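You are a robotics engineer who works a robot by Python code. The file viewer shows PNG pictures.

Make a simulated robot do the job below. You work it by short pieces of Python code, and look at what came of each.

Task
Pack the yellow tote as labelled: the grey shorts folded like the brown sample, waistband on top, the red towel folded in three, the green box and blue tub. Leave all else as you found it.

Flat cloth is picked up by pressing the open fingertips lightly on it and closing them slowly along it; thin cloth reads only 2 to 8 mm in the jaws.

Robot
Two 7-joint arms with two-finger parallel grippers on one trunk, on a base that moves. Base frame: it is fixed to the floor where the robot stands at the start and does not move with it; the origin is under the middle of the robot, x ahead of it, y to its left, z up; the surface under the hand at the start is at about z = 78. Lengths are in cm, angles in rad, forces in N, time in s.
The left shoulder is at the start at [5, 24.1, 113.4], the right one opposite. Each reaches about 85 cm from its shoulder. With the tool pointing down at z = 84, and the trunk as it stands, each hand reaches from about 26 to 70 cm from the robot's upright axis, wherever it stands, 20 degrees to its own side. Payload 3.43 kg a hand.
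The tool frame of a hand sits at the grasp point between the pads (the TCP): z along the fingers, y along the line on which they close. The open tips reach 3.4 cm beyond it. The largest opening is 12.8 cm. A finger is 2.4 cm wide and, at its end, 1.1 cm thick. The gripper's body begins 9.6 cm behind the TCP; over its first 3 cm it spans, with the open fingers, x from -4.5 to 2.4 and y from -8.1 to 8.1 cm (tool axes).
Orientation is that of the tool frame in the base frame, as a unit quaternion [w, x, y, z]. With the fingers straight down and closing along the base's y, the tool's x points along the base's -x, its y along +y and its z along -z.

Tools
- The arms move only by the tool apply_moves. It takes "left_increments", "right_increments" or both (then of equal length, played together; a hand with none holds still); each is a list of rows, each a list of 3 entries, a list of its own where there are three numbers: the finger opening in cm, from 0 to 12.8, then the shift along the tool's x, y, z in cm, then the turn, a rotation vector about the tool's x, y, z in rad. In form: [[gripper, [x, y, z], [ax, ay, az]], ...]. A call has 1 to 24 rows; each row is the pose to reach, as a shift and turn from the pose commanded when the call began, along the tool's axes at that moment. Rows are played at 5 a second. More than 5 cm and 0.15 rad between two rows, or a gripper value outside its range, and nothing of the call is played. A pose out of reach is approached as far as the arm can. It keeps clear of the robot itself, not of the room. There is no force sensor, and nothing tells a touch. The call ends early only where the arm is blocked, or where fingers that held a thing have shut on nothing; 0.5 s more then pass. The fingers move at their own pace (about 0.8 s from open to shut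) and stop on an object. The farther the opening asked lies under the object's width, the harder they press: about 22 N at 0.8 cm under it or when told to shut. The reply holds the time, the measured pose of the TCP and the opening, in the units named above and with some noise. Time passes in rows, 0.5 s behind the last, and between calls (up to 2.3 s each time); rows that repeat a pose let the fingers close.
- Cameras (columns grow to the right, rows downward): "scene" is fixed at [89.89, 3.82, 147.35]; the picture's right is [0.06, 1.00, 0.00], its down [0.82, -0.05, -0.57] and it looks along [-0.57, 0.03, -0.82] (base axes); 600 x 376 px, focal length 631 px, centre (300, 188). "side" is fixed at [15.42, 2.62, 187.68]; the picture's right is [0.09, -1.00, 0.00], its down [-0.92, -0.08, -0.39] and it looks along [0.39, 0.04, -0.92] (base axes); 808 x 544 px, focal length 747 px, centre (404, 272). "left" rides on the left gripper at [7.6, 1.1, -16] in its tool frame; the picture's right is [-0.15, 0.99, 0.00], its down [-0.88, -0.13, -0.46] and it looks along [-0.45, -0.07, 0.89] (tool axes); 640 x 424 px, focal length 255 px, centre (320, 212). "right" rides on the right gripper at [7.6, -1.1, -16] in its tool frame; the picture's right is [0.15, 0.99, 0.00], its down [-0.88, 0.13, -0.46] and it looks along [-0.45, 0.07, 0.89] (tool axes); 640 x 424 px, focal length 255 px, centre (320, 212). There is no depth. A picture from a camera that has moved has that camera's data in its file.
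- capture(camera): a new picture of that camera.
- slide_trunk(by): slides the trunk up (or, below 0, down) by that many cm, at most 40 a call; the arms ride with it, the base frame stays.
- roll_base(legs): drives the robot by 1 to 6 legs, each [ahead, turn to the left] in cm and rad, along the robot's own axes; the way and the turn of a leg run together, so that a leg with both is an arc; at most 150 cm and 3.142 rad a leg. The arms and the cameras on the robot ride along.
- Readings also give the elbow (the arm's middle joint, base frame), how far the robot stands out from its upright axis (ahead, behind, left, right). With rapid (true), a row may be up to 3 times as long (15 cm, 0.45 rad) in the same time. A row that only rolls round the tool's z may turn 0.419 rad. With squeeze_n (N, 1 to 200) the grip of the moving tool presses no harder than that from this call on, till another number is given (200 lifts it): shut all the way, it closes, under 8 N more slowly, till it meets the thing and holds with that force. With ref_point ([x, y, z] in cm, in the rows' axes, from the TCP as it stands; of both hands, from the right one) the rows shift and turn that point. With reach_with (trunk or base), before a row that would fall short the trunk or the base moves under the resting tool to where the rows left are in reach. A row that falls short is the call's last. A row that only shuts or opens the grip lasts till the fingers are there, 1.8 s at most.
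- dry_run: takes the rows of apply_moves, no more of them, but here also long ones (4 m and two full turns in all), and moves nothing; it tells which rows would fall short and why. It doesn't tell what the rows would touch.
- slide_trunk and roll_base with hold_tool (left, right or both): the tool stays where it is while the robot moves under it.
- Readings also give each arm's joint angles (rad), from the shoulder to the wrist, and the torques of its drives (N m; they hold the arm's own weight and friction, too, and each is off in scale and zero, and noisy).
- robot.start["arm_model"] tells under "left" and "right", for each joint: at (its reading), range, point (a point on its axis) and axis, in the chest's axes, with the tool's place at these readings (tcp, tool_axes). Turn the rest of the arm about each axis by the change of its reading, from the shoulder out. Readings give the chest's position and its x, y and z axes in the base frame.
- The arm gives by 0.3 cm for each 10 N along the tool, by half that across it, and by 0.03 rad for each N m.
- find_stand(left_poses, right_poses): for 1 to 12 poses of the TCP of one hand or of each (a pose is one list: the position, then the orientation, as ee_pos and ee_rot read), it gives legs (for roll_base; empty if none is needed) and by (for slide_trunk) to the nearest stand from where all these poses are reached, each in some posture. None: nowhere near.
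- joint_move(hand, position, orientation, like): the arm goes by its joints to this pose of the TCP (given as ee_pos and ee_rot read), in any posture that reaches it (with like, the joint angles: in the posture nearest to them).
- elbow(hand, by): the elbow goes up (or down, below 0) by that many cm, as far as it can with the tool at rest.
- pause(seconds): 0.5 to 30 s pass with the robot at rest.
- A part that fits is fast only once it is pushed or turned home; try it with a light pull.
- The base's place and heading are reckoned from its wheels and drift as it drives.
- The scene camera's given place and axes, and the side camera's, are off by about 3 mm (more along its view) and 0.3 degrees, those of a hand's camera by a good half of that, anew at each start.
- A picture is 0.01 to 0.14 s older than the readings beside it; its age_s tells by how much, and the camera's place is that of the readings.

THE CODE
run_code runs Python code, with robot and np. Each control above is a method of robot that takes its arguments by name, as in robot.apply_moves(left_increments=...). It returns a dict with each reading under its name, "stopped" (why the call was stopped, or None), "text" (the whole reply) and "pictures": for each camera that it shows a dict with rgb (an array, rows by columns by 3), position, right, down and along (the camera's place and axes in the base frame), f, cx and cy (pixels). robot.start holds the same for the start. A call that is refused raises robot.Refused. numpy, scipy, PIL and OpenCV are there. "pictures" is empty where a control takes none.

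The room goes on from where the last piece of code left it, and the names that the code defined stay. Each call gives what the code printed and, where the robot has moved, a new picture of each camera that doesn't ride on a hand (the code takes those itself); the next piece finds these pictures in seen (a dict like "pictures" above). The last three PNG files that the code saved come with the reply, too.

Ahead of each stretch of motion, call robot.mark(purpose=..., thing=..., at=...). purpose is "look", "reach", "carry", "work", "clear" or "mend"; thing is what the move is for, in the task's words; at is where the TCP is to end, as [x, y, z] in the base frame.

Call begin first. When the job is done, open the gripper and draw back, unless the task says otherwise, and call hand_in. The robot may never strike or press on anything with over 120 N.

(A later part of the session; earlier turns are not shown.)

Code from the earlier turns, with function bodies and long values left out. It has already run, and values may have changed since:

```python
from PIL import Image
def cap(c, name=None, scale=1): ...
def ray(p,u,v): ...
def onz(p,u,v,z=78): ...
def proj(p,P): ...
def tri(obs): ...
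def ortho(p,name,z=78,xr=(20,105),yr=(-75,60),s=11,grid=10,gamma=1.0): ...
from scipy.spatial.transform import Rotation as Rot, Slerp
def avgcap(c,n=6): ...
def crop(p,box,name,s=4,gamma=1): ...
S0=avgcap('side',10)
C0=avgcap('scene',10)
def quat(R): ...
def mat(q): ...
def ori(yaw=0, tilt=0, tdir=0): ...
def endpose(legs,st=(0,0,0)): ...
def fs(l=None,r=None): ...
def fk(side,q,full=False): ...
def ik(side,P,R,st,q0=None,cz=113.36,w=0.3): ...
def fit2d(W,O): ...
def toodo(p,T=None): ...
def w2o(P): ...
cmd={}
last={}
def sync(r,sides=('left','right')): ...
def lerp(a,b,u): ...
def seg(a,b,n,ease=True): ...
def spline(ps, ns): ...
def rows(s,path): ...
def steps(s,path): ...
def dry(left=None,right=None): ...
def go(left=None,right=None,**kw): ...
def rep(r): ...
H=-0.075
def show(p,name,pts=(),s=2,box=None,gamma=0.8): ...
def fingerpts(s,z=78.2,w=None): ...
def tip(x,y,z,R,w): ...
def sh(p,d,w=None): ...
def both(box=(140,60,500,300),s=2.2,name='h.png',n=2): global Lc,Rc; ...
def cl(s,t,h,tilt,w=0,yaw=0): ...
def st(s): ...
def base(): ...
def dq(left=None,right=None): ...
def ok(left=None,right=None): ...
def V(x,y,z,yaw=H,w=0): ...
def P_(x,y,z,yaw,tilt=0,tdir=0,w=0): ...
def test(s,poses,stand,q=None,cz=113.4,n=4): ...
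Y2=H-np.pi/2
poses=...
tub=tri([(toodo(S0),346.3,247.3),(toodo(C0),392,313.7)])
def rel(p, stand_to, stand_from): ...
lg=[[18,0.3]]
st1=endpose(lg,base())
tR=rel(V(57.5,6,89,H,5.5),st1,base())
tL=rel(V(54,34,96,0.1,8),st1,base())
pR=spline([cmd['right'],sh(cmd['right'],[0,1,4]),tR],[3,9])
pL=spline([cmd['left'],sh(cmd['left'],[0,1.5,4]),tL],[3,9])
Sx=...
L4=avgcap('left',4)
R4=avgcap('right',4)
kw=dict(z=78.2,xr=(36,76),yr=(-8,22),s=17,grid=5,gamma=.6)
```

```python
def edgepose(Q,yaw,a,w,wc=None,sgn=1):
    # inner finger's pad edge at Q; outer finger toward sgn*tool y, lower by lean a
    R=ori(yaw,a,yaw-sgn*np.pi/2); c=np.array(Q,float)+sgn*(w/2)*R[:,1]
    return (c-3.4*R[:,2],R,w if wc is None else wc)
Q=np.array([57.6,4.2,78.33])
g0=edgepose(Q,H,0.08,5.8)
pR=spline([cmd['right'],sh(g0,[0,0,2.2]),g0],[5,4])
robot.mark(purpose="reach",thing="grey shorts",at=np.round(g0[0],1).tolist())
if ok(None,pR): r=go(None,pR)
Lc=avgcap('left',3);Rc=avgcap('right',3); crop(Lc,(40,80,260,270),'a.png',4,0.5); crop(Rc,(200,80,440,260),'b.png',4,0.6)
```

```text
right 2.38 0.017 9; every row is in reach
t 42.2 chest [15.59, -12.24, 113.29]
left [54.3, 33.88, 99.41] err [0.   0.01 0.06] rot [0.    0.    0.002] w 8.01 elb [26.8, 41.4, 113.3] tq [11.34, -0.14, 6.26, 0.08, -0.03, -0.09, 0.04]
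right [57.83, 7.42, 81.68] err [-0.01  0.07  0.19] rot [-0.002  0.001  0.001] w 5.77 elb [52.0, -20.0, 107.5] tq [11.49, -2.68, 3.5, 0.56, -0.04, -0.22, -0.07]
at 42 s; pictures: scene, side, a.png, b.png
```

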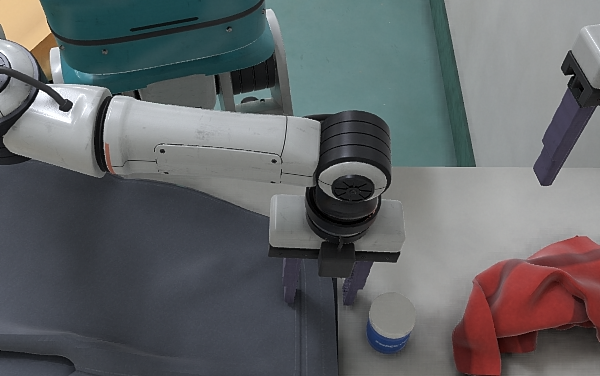

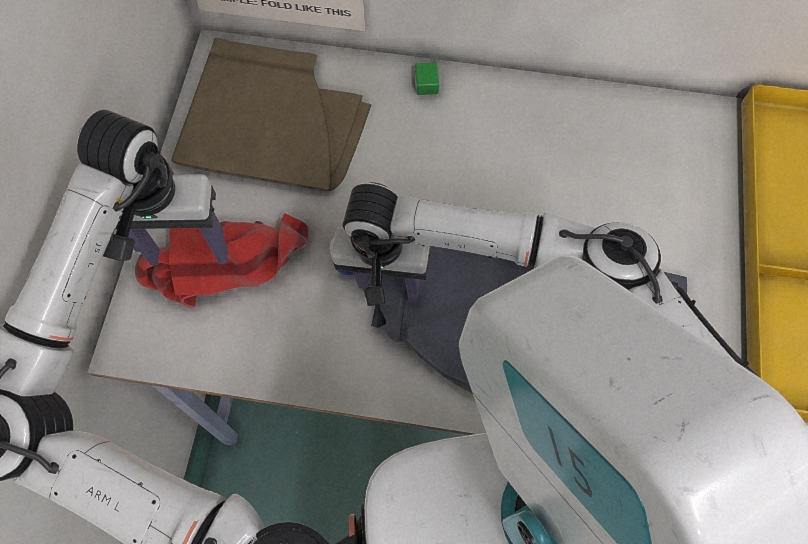

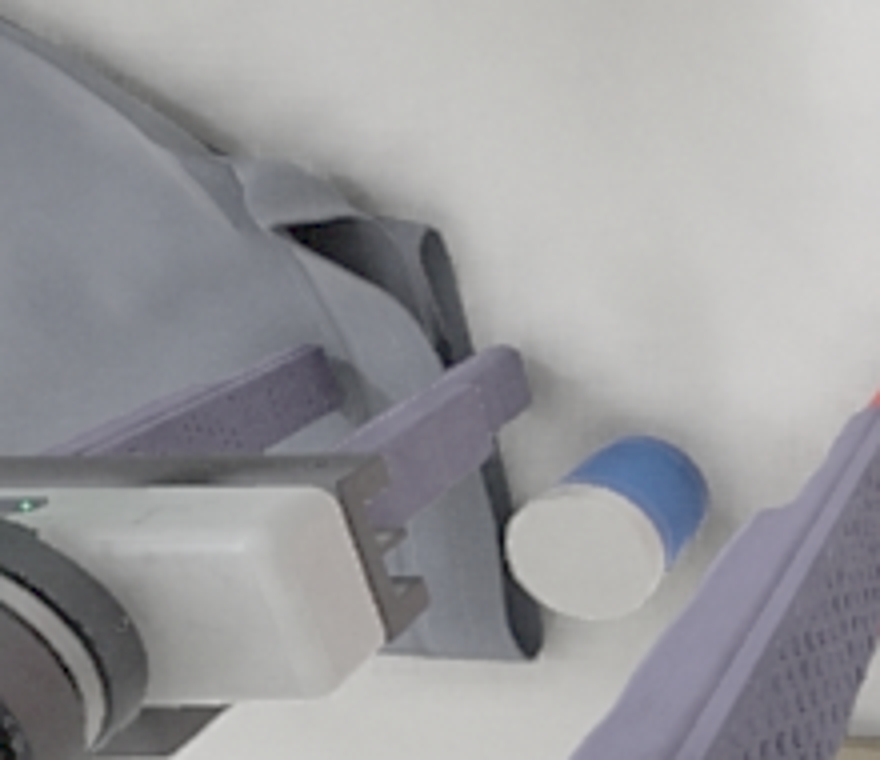

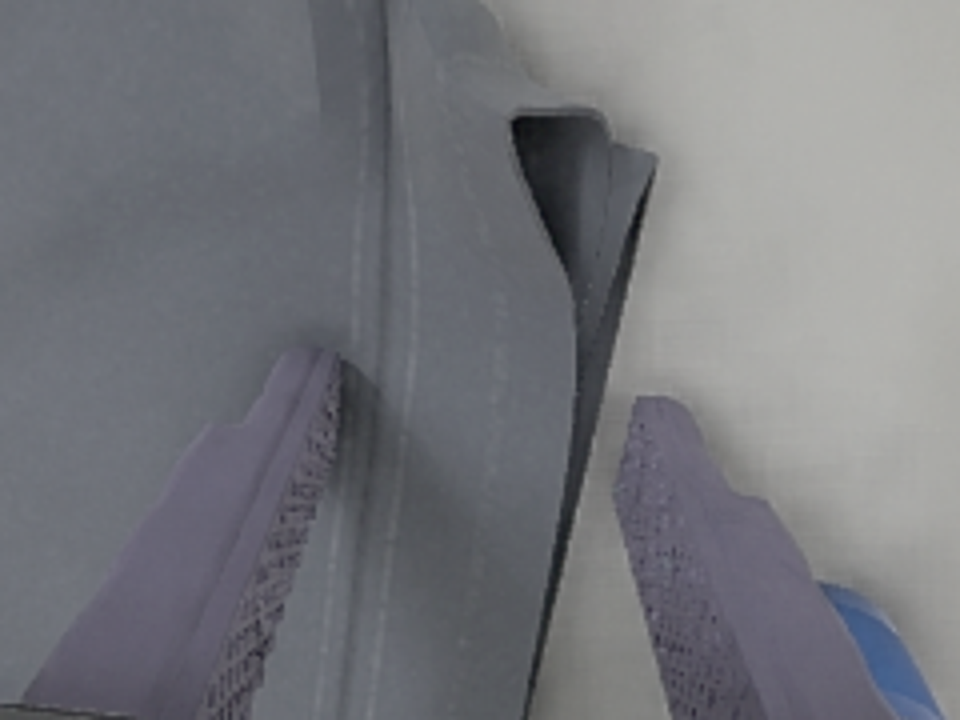

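```python
ws=np.linspace(5.8,1.5,9)[1:]
pR=[edgepose(Q-[0,0,0.03],H,0.08+0.04*(i+1)/8,min(5.8,w+0.3),w) for i,w in enumerate(ws)]
pR+= [sh(pR[-1],[0,-0.1,0],0.6),sh(pR[-1],[0,-0.1,0],0),sh(pR[-1],[0,-0.1,0],0)]
r=go(None,pR)
Lc=avgcap('left',3);Rc=avgcap('right',3); crop(Lc,(40,80,260,270),'a.png',4,0.5); crop(Rc,(200,80,440,260),'b.png',4,0.6)
```

```text
t 44.7 chest [15.58, -12.22, 113.28]
left [54.29, 33.89, 99.39] err [-0.01  0.02  0.04] rot [0.    0.    0.002] w 8.01 elb [26.8, 41.4, 113.3] tq [11.55, -0.58, 6.55, -0.34, 0.0, -0.03, 0.06]
right [57.7, 5.56, 81.87] err [0.   0.16 0.3 ] rot [ 0.008 -0.002  0.005] w 1.38 elb [52.8, -21.4, 107.6] tq [11.51, -0.11, 2.82, -0.43, -0.05, 0.91, -0.07]
at 45 s; pictures: scene, side, a.png, b.png
```

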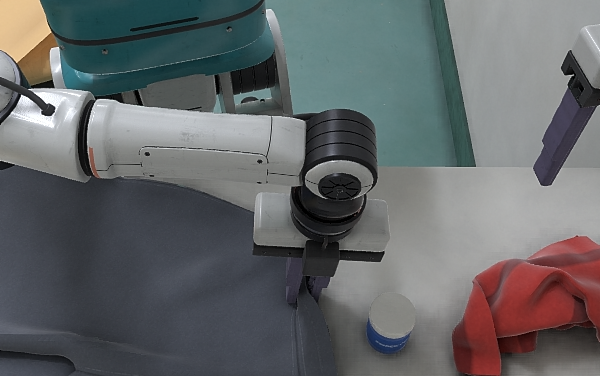

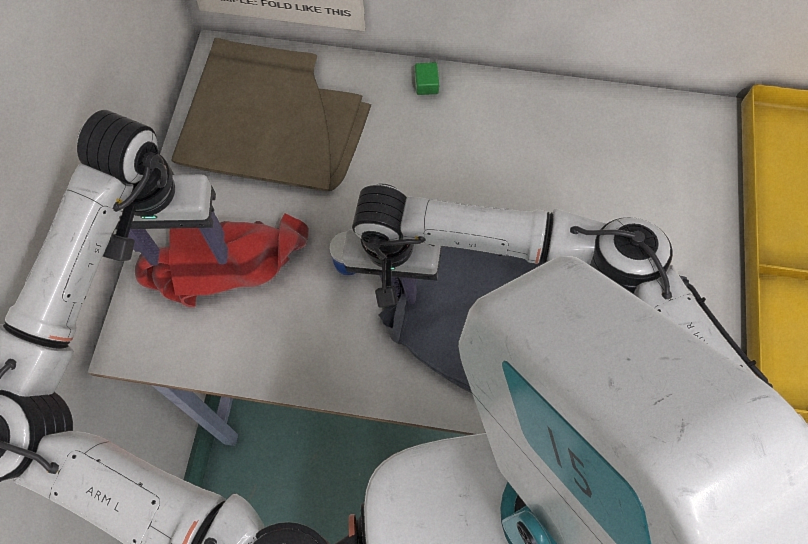

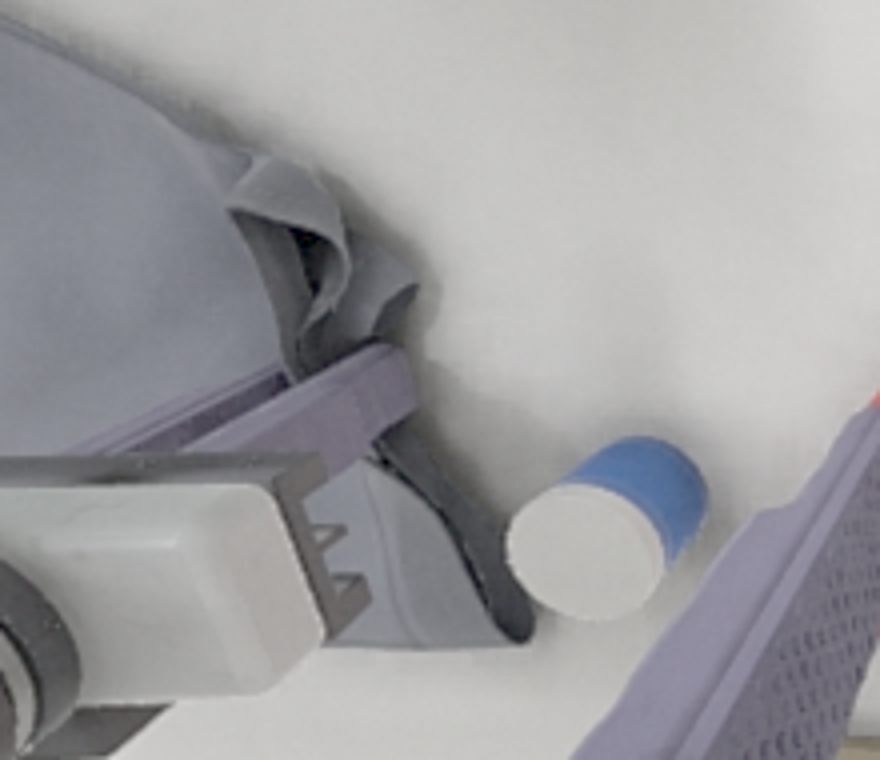

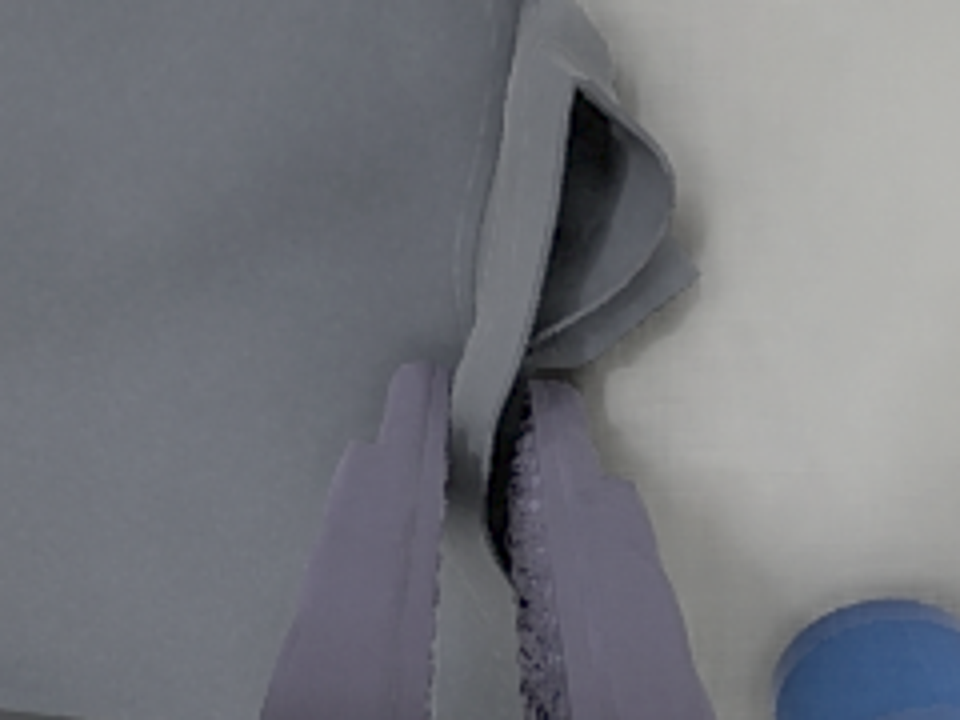

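```python
k1=P_(56.9,-3,88,H); k2=P_(56,-14,101,H,0.15,H)
pR=spline([cmd['right'],sh(cmd['right'],[0,-0.8,2]),k1,k2],[2,5,6])
robot.mark(purpose="carry",thing="grey shorts",at=np.round(k2[0],1).tolist())
if ok(None,pR): r=go(None,pR)
both((0,0,640,424),1.25)
```

```text
right 3.14 0.025 13; every row is in reach
t 47.8 chest [15.63, -12.22, 113.22]
left [54.33, 33.89, 99.39] err [0.03 0.02 0.04] rot [0.    0.    0.002] w 8.01 elb [26.8, 41.4, 113.5] tq [11.67, -0.28, 6.42, 0.19, -0.09, -0.1, 0.0]
right [55.51, -13.95, 104.34] err [ 0.02  0.01 -0.02] rot [-0.005  0.002  0.002] w 1.3 elb [53.9, -43.1, 122.3] tq [12.24, -0.16, 5.23, -3.1, -0.26, 0.23, 0.06]
at 48 s; pictures: scene, side, h.png
```

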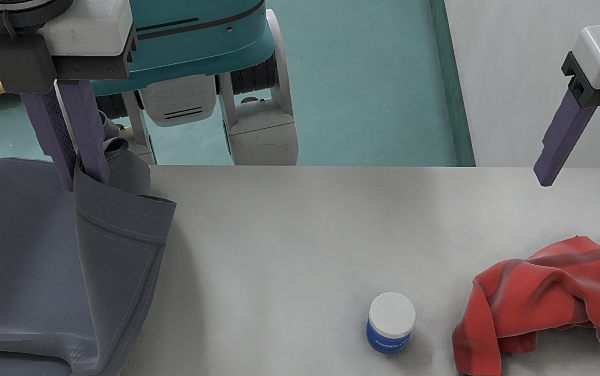

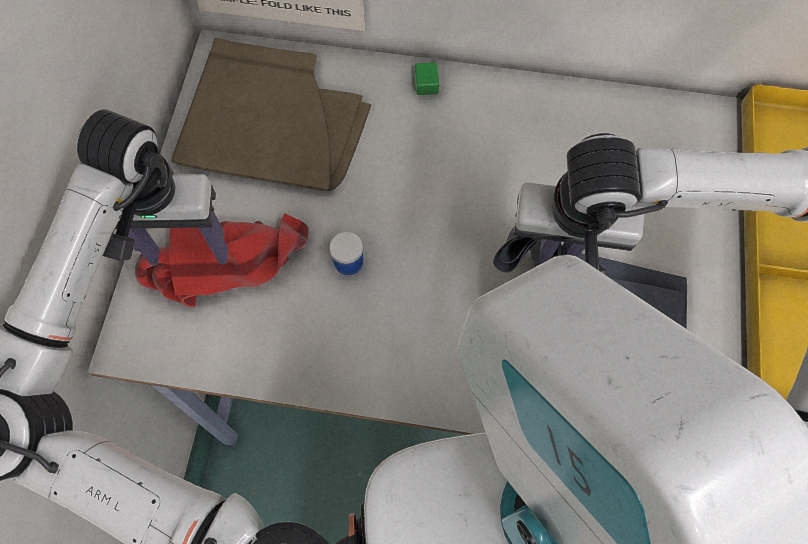

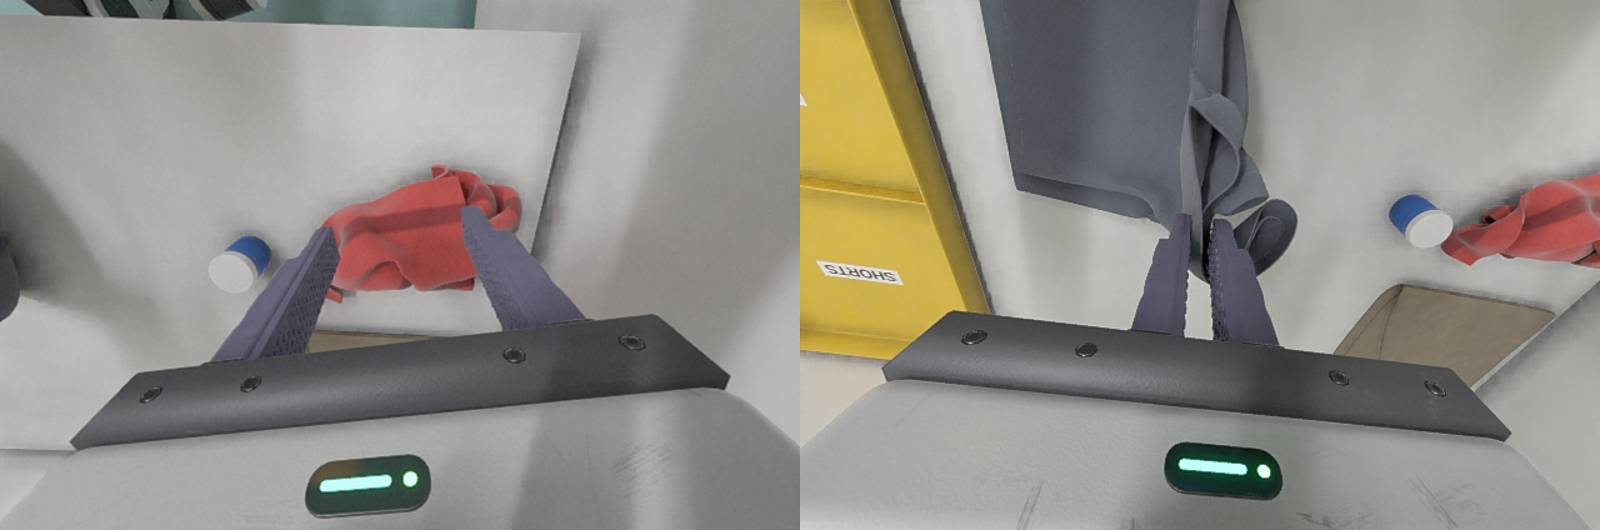

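```python
def HP(x,y,z,yaw,pitch,w=0): return P_(x,y,z,yaw,pitch,yaw+np.pi/2,w)
HT=-0.072; Y2=HT-np.pi/2
def by(x): return -72.3-0.072*(x-81)
for pit in (0.7,0.85):
  k3=HP(58,-24,116,-0.55,0.35); k4=HP(63,-31,128,-1.15,0.65); k5=HP(69,-48,128.5,-1.55,pit); k6=HP(73,by(73),127,Y2,pit)
  pR=spline([cmd['right'],k3,k4,k5,k6],[6,6,5,7])
  ok(None,pR)
  ok(None,pR[::3]+spline([k6,HP(74,by(74),120,Y2,pit),HP(89,by(89),104,Y2,0.9),HP(73,by(73),81,Y2,0.9)],[3,6,6]))
test('right',[cmd['right'],k3,k4,k5,k6,HP(89,by(89),104,Y2,0.9),HP(73,by(73),81,Y2,0.9)],base())
```

```text
right 3.93 0.111 24; every row is in reach
right 11.08 0.334 23; every row is in reach
right 3.9 0.111 24; every row is in reach
right 11.0 0.334 23; every row is in reach
   [ 55. -14. 104.] [ 1.89  0.53 -1.44  1.98 -1.34  1.75 -1.39] 0.0 [ 53.9 -43.2 122.4]
   [ 57. -25. 119.] [ 2.07  0.95 -1.21  1.87 -1.09  1.84 -1.28] 0.0 [ 46.6 -55.1 123.4]
   [ 61. -32. 131.] [ 2.32  0.99 -1.19  1.72 -1.33  1.93 -0.93] 0.0 [ 43.3 -56.5 126.6]
   [ 66. -48. 131.] [ 2.32  1.27 -1.24  1.73 -1.69  1.87 -1.03] 0.0 [ 38.7 -61.8 121.3]
   [ 70. -72. 129.] [ 2.36  1.34 -1.26  1.06 -1.91  1.73 -1.72] 0.0 [ 37.2 -62.7 120.2]
   [ 86. -73. 106.] [ 1.76  1.35 -1.53  0.91 -1.5   0.88 -1.79] 0.0 [ 39.8 -62.3 115.1]
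   [ 70. -72.  83.] [ 1.49  1.8  -2.03  1.52 -1.42  0.14 -1.68] 0.0 [ 26.3 -65.9 112.9]
at 49 s; pictures: scene, side
```

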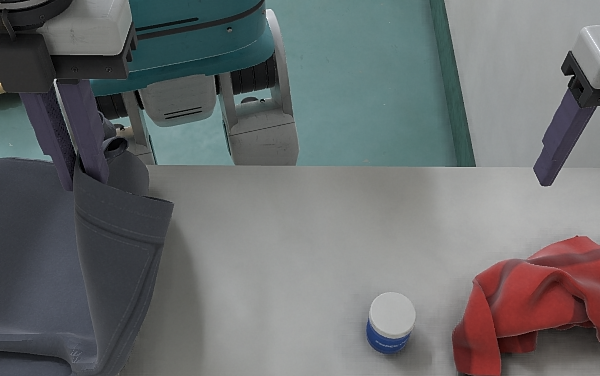

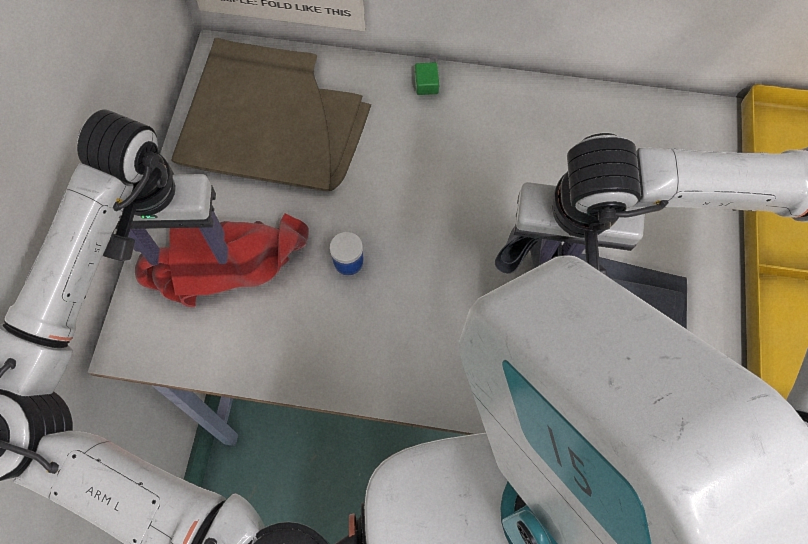

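```python
k4=HP(65,-31,128.5,-1.3,0.68)
pR=spline([cmd['right'],k3,k4],[8,9])
robot.mark(purpose="carry",thing="grey shorts",at=np.round(k4[0],1).tolist())
if ok(None,pR): r=go(None,pR)
both((0,0,640,424),1.25)
```

```text
right 2.66 0.091 17; every row is in reach
t 53.2 chest [15.63, -12.23, 113.2]
left [54.33, 33.89, 99.39] err [0.03 0.02 0.04] rot [0.    0.    0.002] w 8.01 elb [26.8, 41.4, 113.4] tq [11.45, -0.7, 6.66, -0.11, -0.03, -0.13, -0.01]
right [63.02, -31.53, 131.17] err [0.08 0.04 0.03] rot [-0.003  0.    -0.004] w 0.78 elb [42.4, -55.9, 128.4] tq [8.57, -5.78, 4.43, -3.47, -0.84, -1.0, -0.03]
at 53 s; pictures: scene, side, h.png
```

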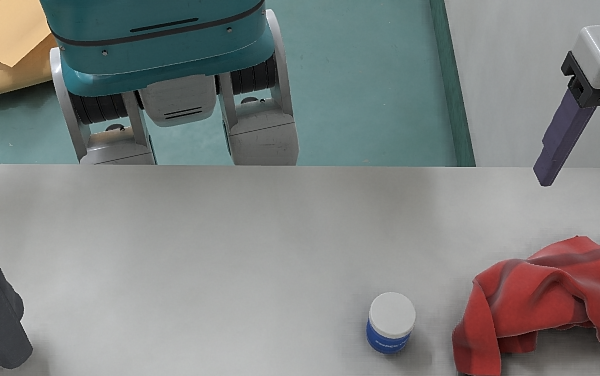

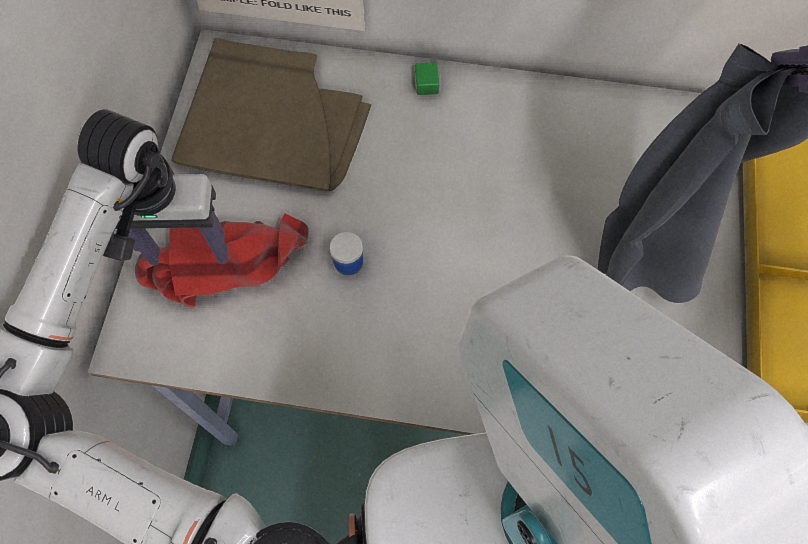

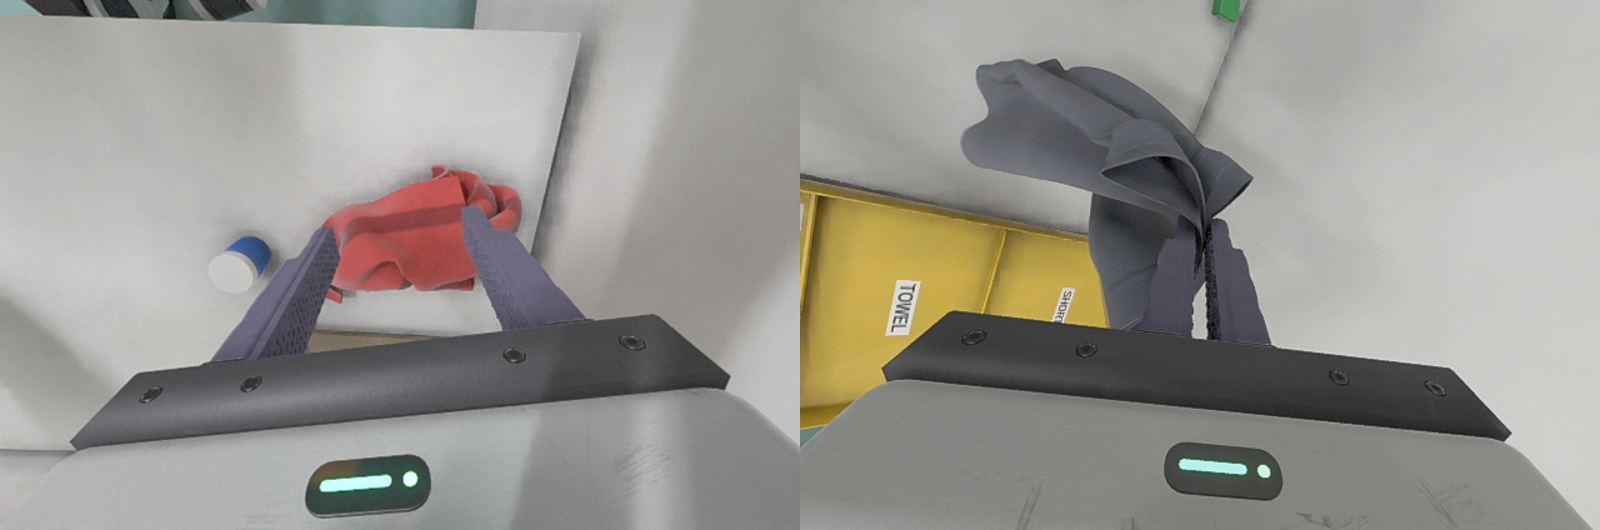

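```python
Sx=avgcap('side',6);Rc=avgcap('right',4)
crop(Sx,(560,20,808,330),'a.png',4,0.5); crop(Rc,(100,20,420,290),'b.png',4.5,0.6); print(robot.capture(camera='side')['text'])
```

```text
taken
at 56 s; pictures: a.png, b.png
```

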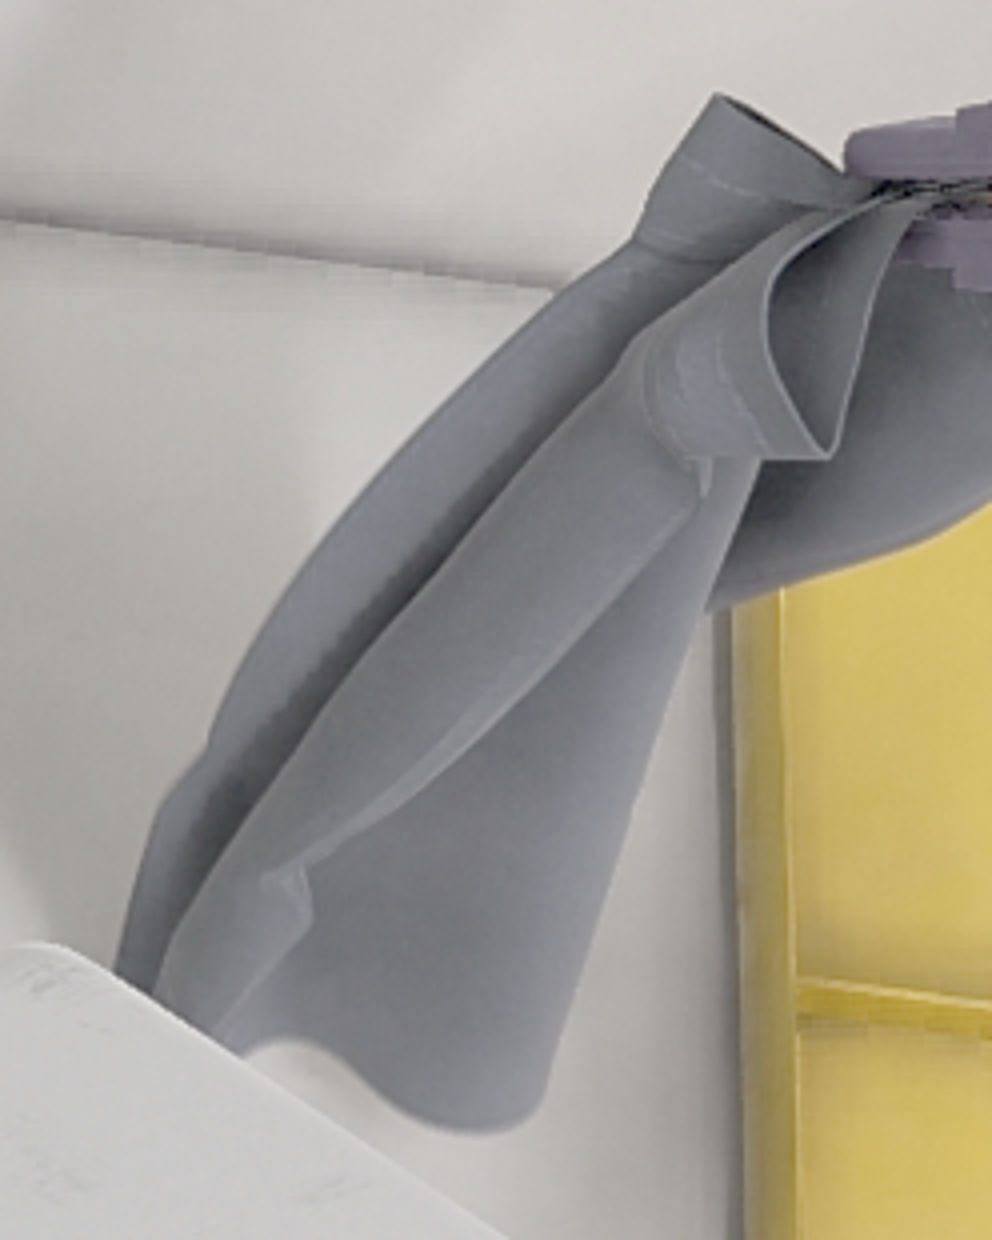

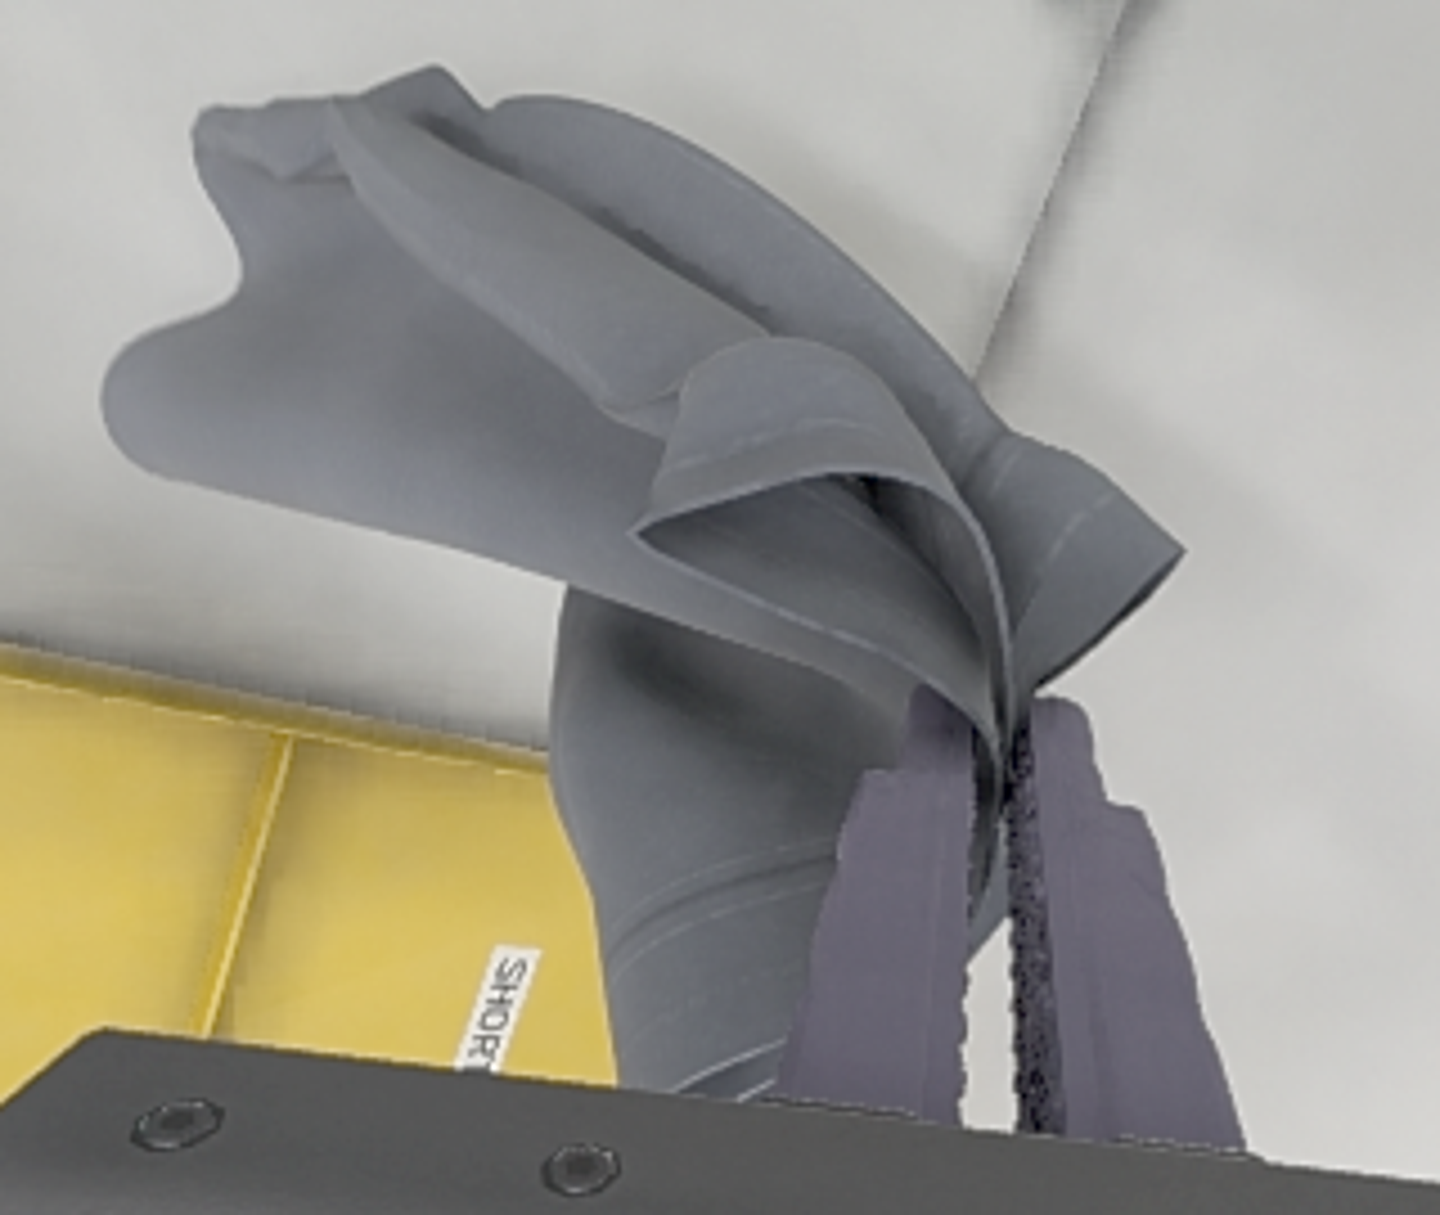

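```python
k5=HP(63,-52,128.5,-1.55,0.8); k6=HP(61,by(61),127,Y2,0.85)
pR=spline([cmd['right'],k5,k6],[9,9])
vL=P_(68,-36,101,-1.05,0.85,-1.05,12.8)
pL=spline([cmd['left'],P_(62,0,101,-0.5,0.4,-0.6,11),vL],[9,9])
robot.mark(purpose="carry",thing="grey shorts",at=np.round(k6[0],1).tolist())
if ok(pL,pR): r=go(pL,pR); both((0,0,640,424),1.25); crop(Lc,(120,0,520,280),'a.png',3.5,0.6)
```

```text
left 3.96 0.08 18; right 2.38 0.031 18; every row is in reach
t 61.2 chest [15.63, -12.26, 113.33]
left [66.61, -33.82, 103.34] err [-0.12 -0.04  0.1 ] rot [0.    0.002 0.001] w 12.61 elb [46.4, 8.4, 111.7] tq [13.77, -1.2, 6.8, 0.67, -0.26, -0.77, 0.02]
right [58.57, -70.69, 129.17] err [ 0.12 -0.01 -0.07] rot [-0.004  0.004 -0.001] w 0.75 elb [32.3, -65.0, 116.4] tq [3.7, -19.14, 3.31, 1.71, 0.06, -1.6, 0.03]
at 61 s; pictures: scene, side, h.png, a.png
```

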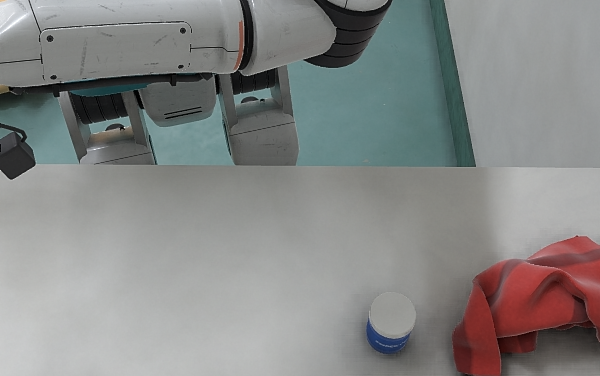

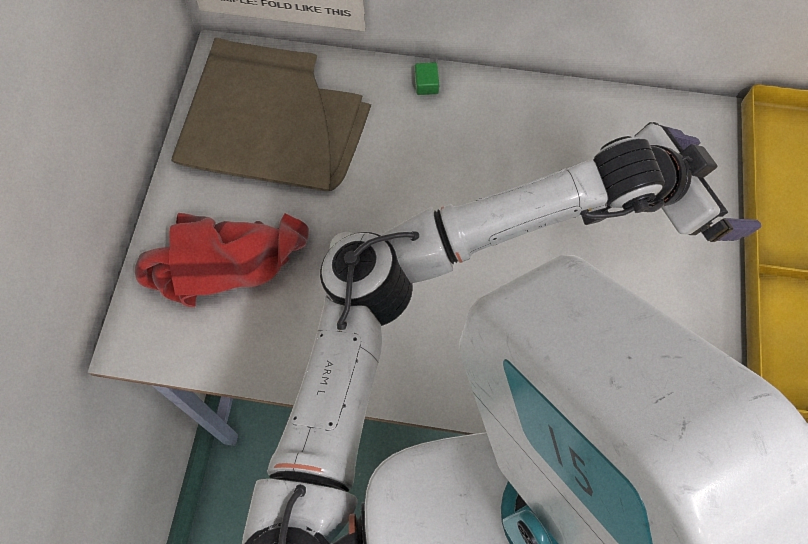

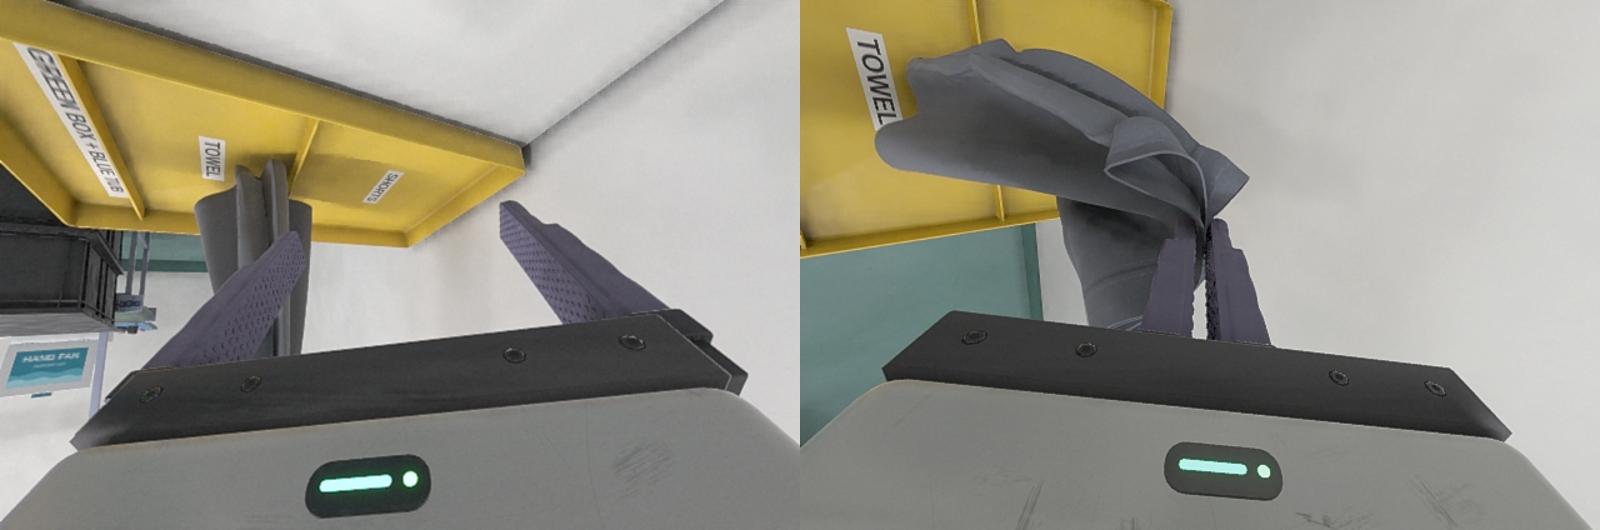

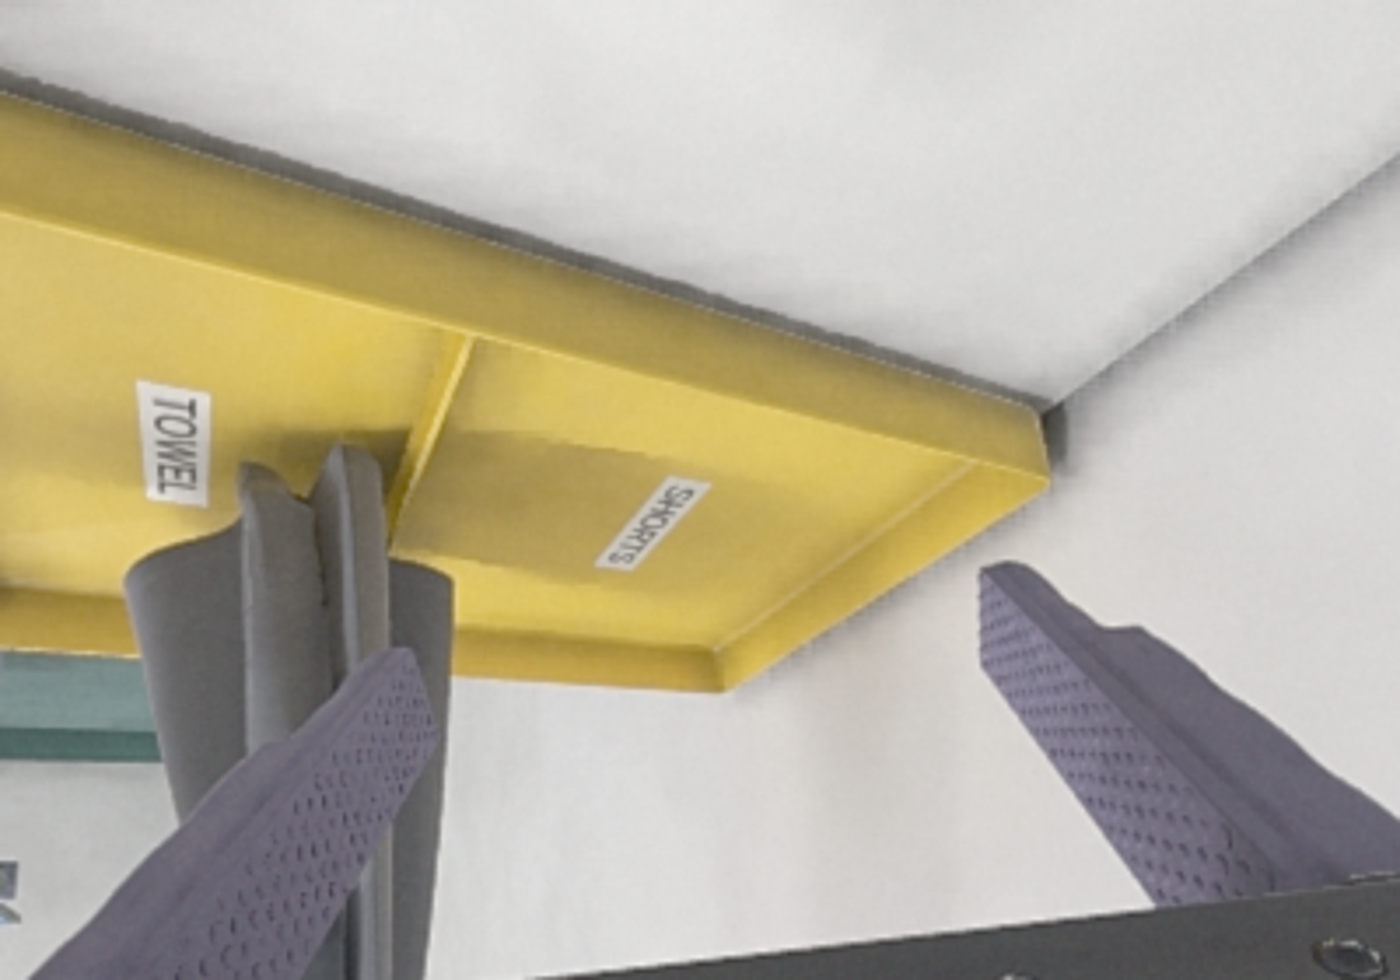

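```python
def TP(x,z,pit,dy=0,w=0): return HP(x,by(x)+dy,z,Y2,pit,w)
pR=spline([cmd['right'],TP(56,121,0.85),TP(65,108,0.85),TP(78,100,0.95),TP(88,101,1.05)],[4,7,6,6])
robot.mark(purpose="work",thing="grey shorts",at=np.round(pR[-1][0],1).tolist())
if ok(None,pR): r=go(None,pR); both((0,0,640,424),1.25); crop(Lc,(120,0,520,280),'a.png',3.5,0.6)
```

```text
right 2.9 0.017 23; right hand would fall short: row 1, 2, 3, 4 (row 1: joint 1, 6 at its end (1 is at the shoulder); short by 2.1 cm and 0.0 rad; another posture of the arm reaches the last pose; with reach_with the robot looks for a place from which the rows are in reach)
at 61 s; pictures: scene, side
```

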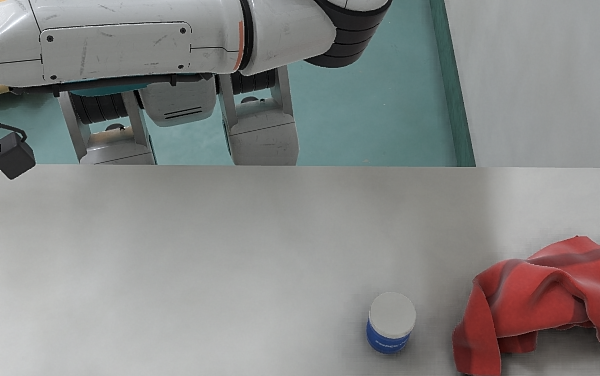

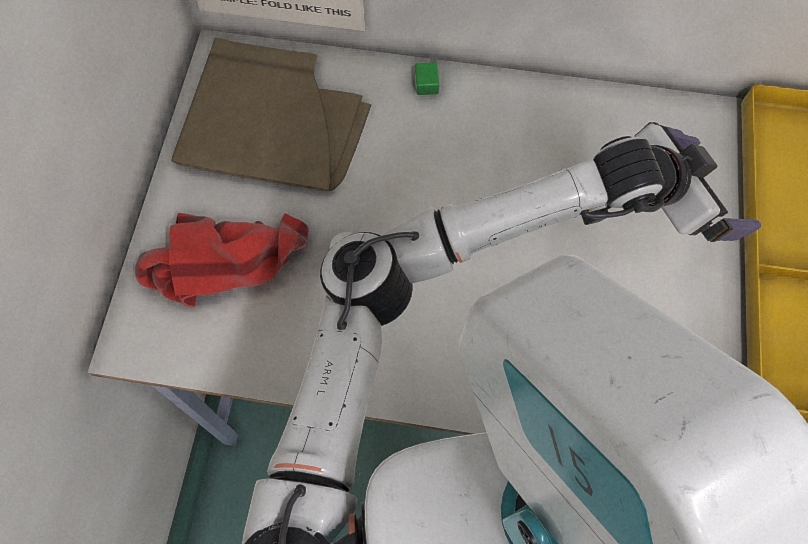

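```python
print(last['right_joint angles'])
for x0 in (58.5,60,61):
    pR=spline([cmd['right'],TP(x0,120,0.9),TP(67,108,0.85),TP(78,100,0.95),TP(88,101,1.05)],[4,7,6,6])
    if ok(None,pR):
        r=go(None,pR); both((0,0,640,424),1.25); crop(Lc,(120,0,520,280),'a.png',3.5,0.6); break
```

```text
[2.941, 1.534, -1.632, 1.401, -1.866, 2.007, -1.639]
right 2.58 0.017 23; every row is in reach
t 69.4 chest [15.63, -12.24, 113.21]
left [66.64, -33.8, 103.32] err [-0.09 -0.02  0.08] rot [0.    0.002 0.001] w 12.61 elb [46.5, 8.5, 112.0] tq [13.12, -0.92, 7.11, 0.57, -0.15, -0.84, -0.01]
right [85.14, -72.55, 102.65] err [ 0.08  0.04 -0.04] rot [ 0.001  0.002 -0.001] w 0.75 elb [35.4, -64.2, 114.6] tq [8.78, -11.57, 6.62, -0.44, 0.01, -1.56, 0.06]
at 70 s; pictures: scene, side, h.png, a.png
```

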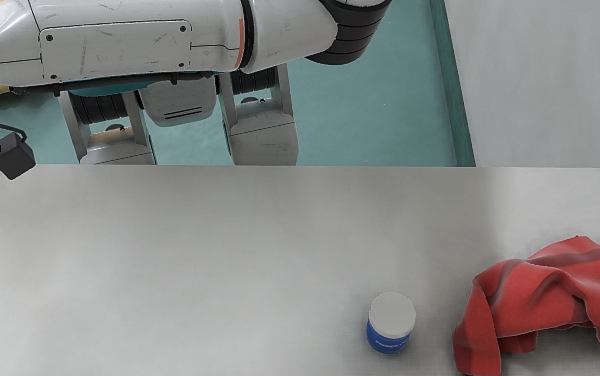

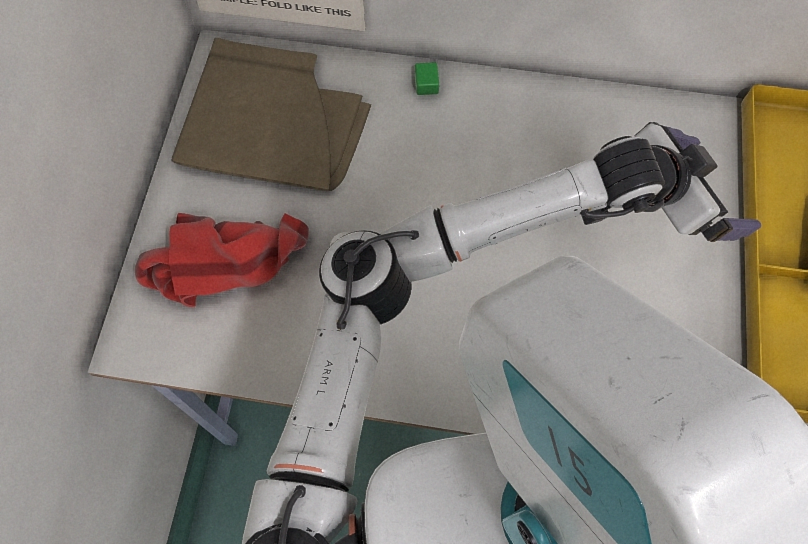

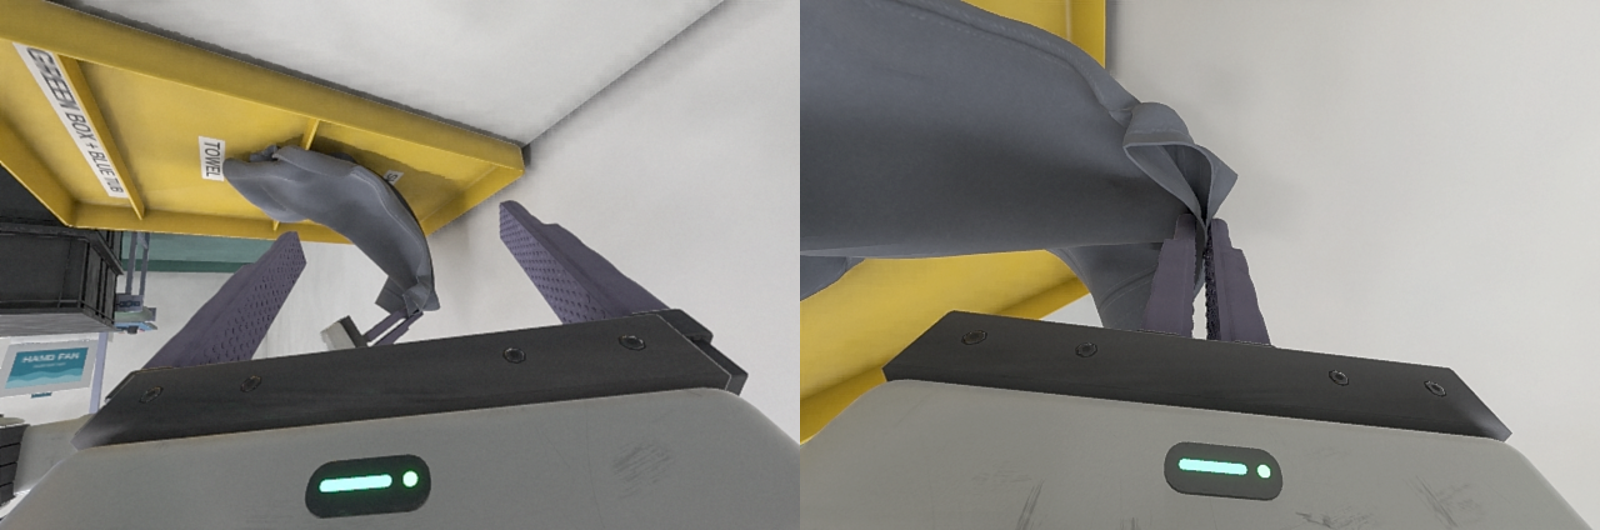

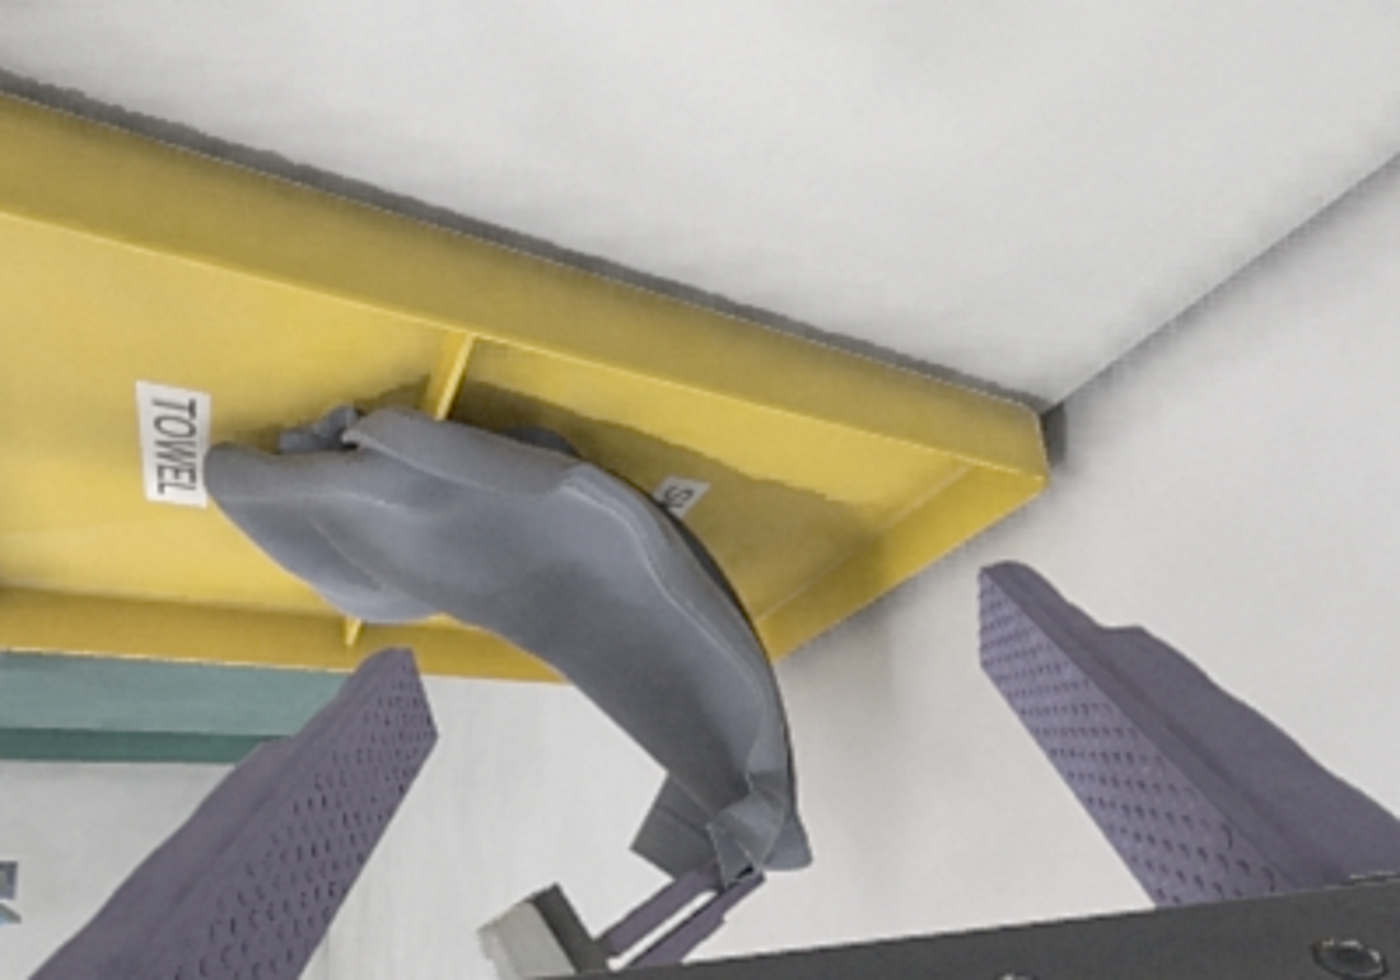

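```python
pR=spline([cmd['right'],HP(83,-68,122,Y2,1.0),HP(82,-52,128,Y2,0.9),HP(87,-21,126,Y2,0.9)],[8,6,10])
vL=P_(66,12,102,-0.8,0.75,-0.8,12.8)
pL=spline([cmd['left'],P_(66,-12,102,-0.95,0.8,-0.95,12.8),vL],[8,10])+[vL]*6
robot.mark(purpose="mend",thing="grey shorts",at=np.round(pR[-1][0],1).tolist())
if ok(pL,pR): r=go(pL,pR); both((0,0,640,424),1.25)
```

```text
left 3.24 0.016 24; right 3.58 0.017 24; left hand would fall short: row 12, 13, 14, 15, 16, 17, 18, 19, 20, 21, 22, 23, 24 (row 12: joint 7 at its end (1 is at the shoulder); short by 1.7 cm and 0.0 rad; another posture of the arm reaches the last pose; with reach_with the robot looks for a place from which the rows are in reach)
at 70 s; pictures: scene, side
```

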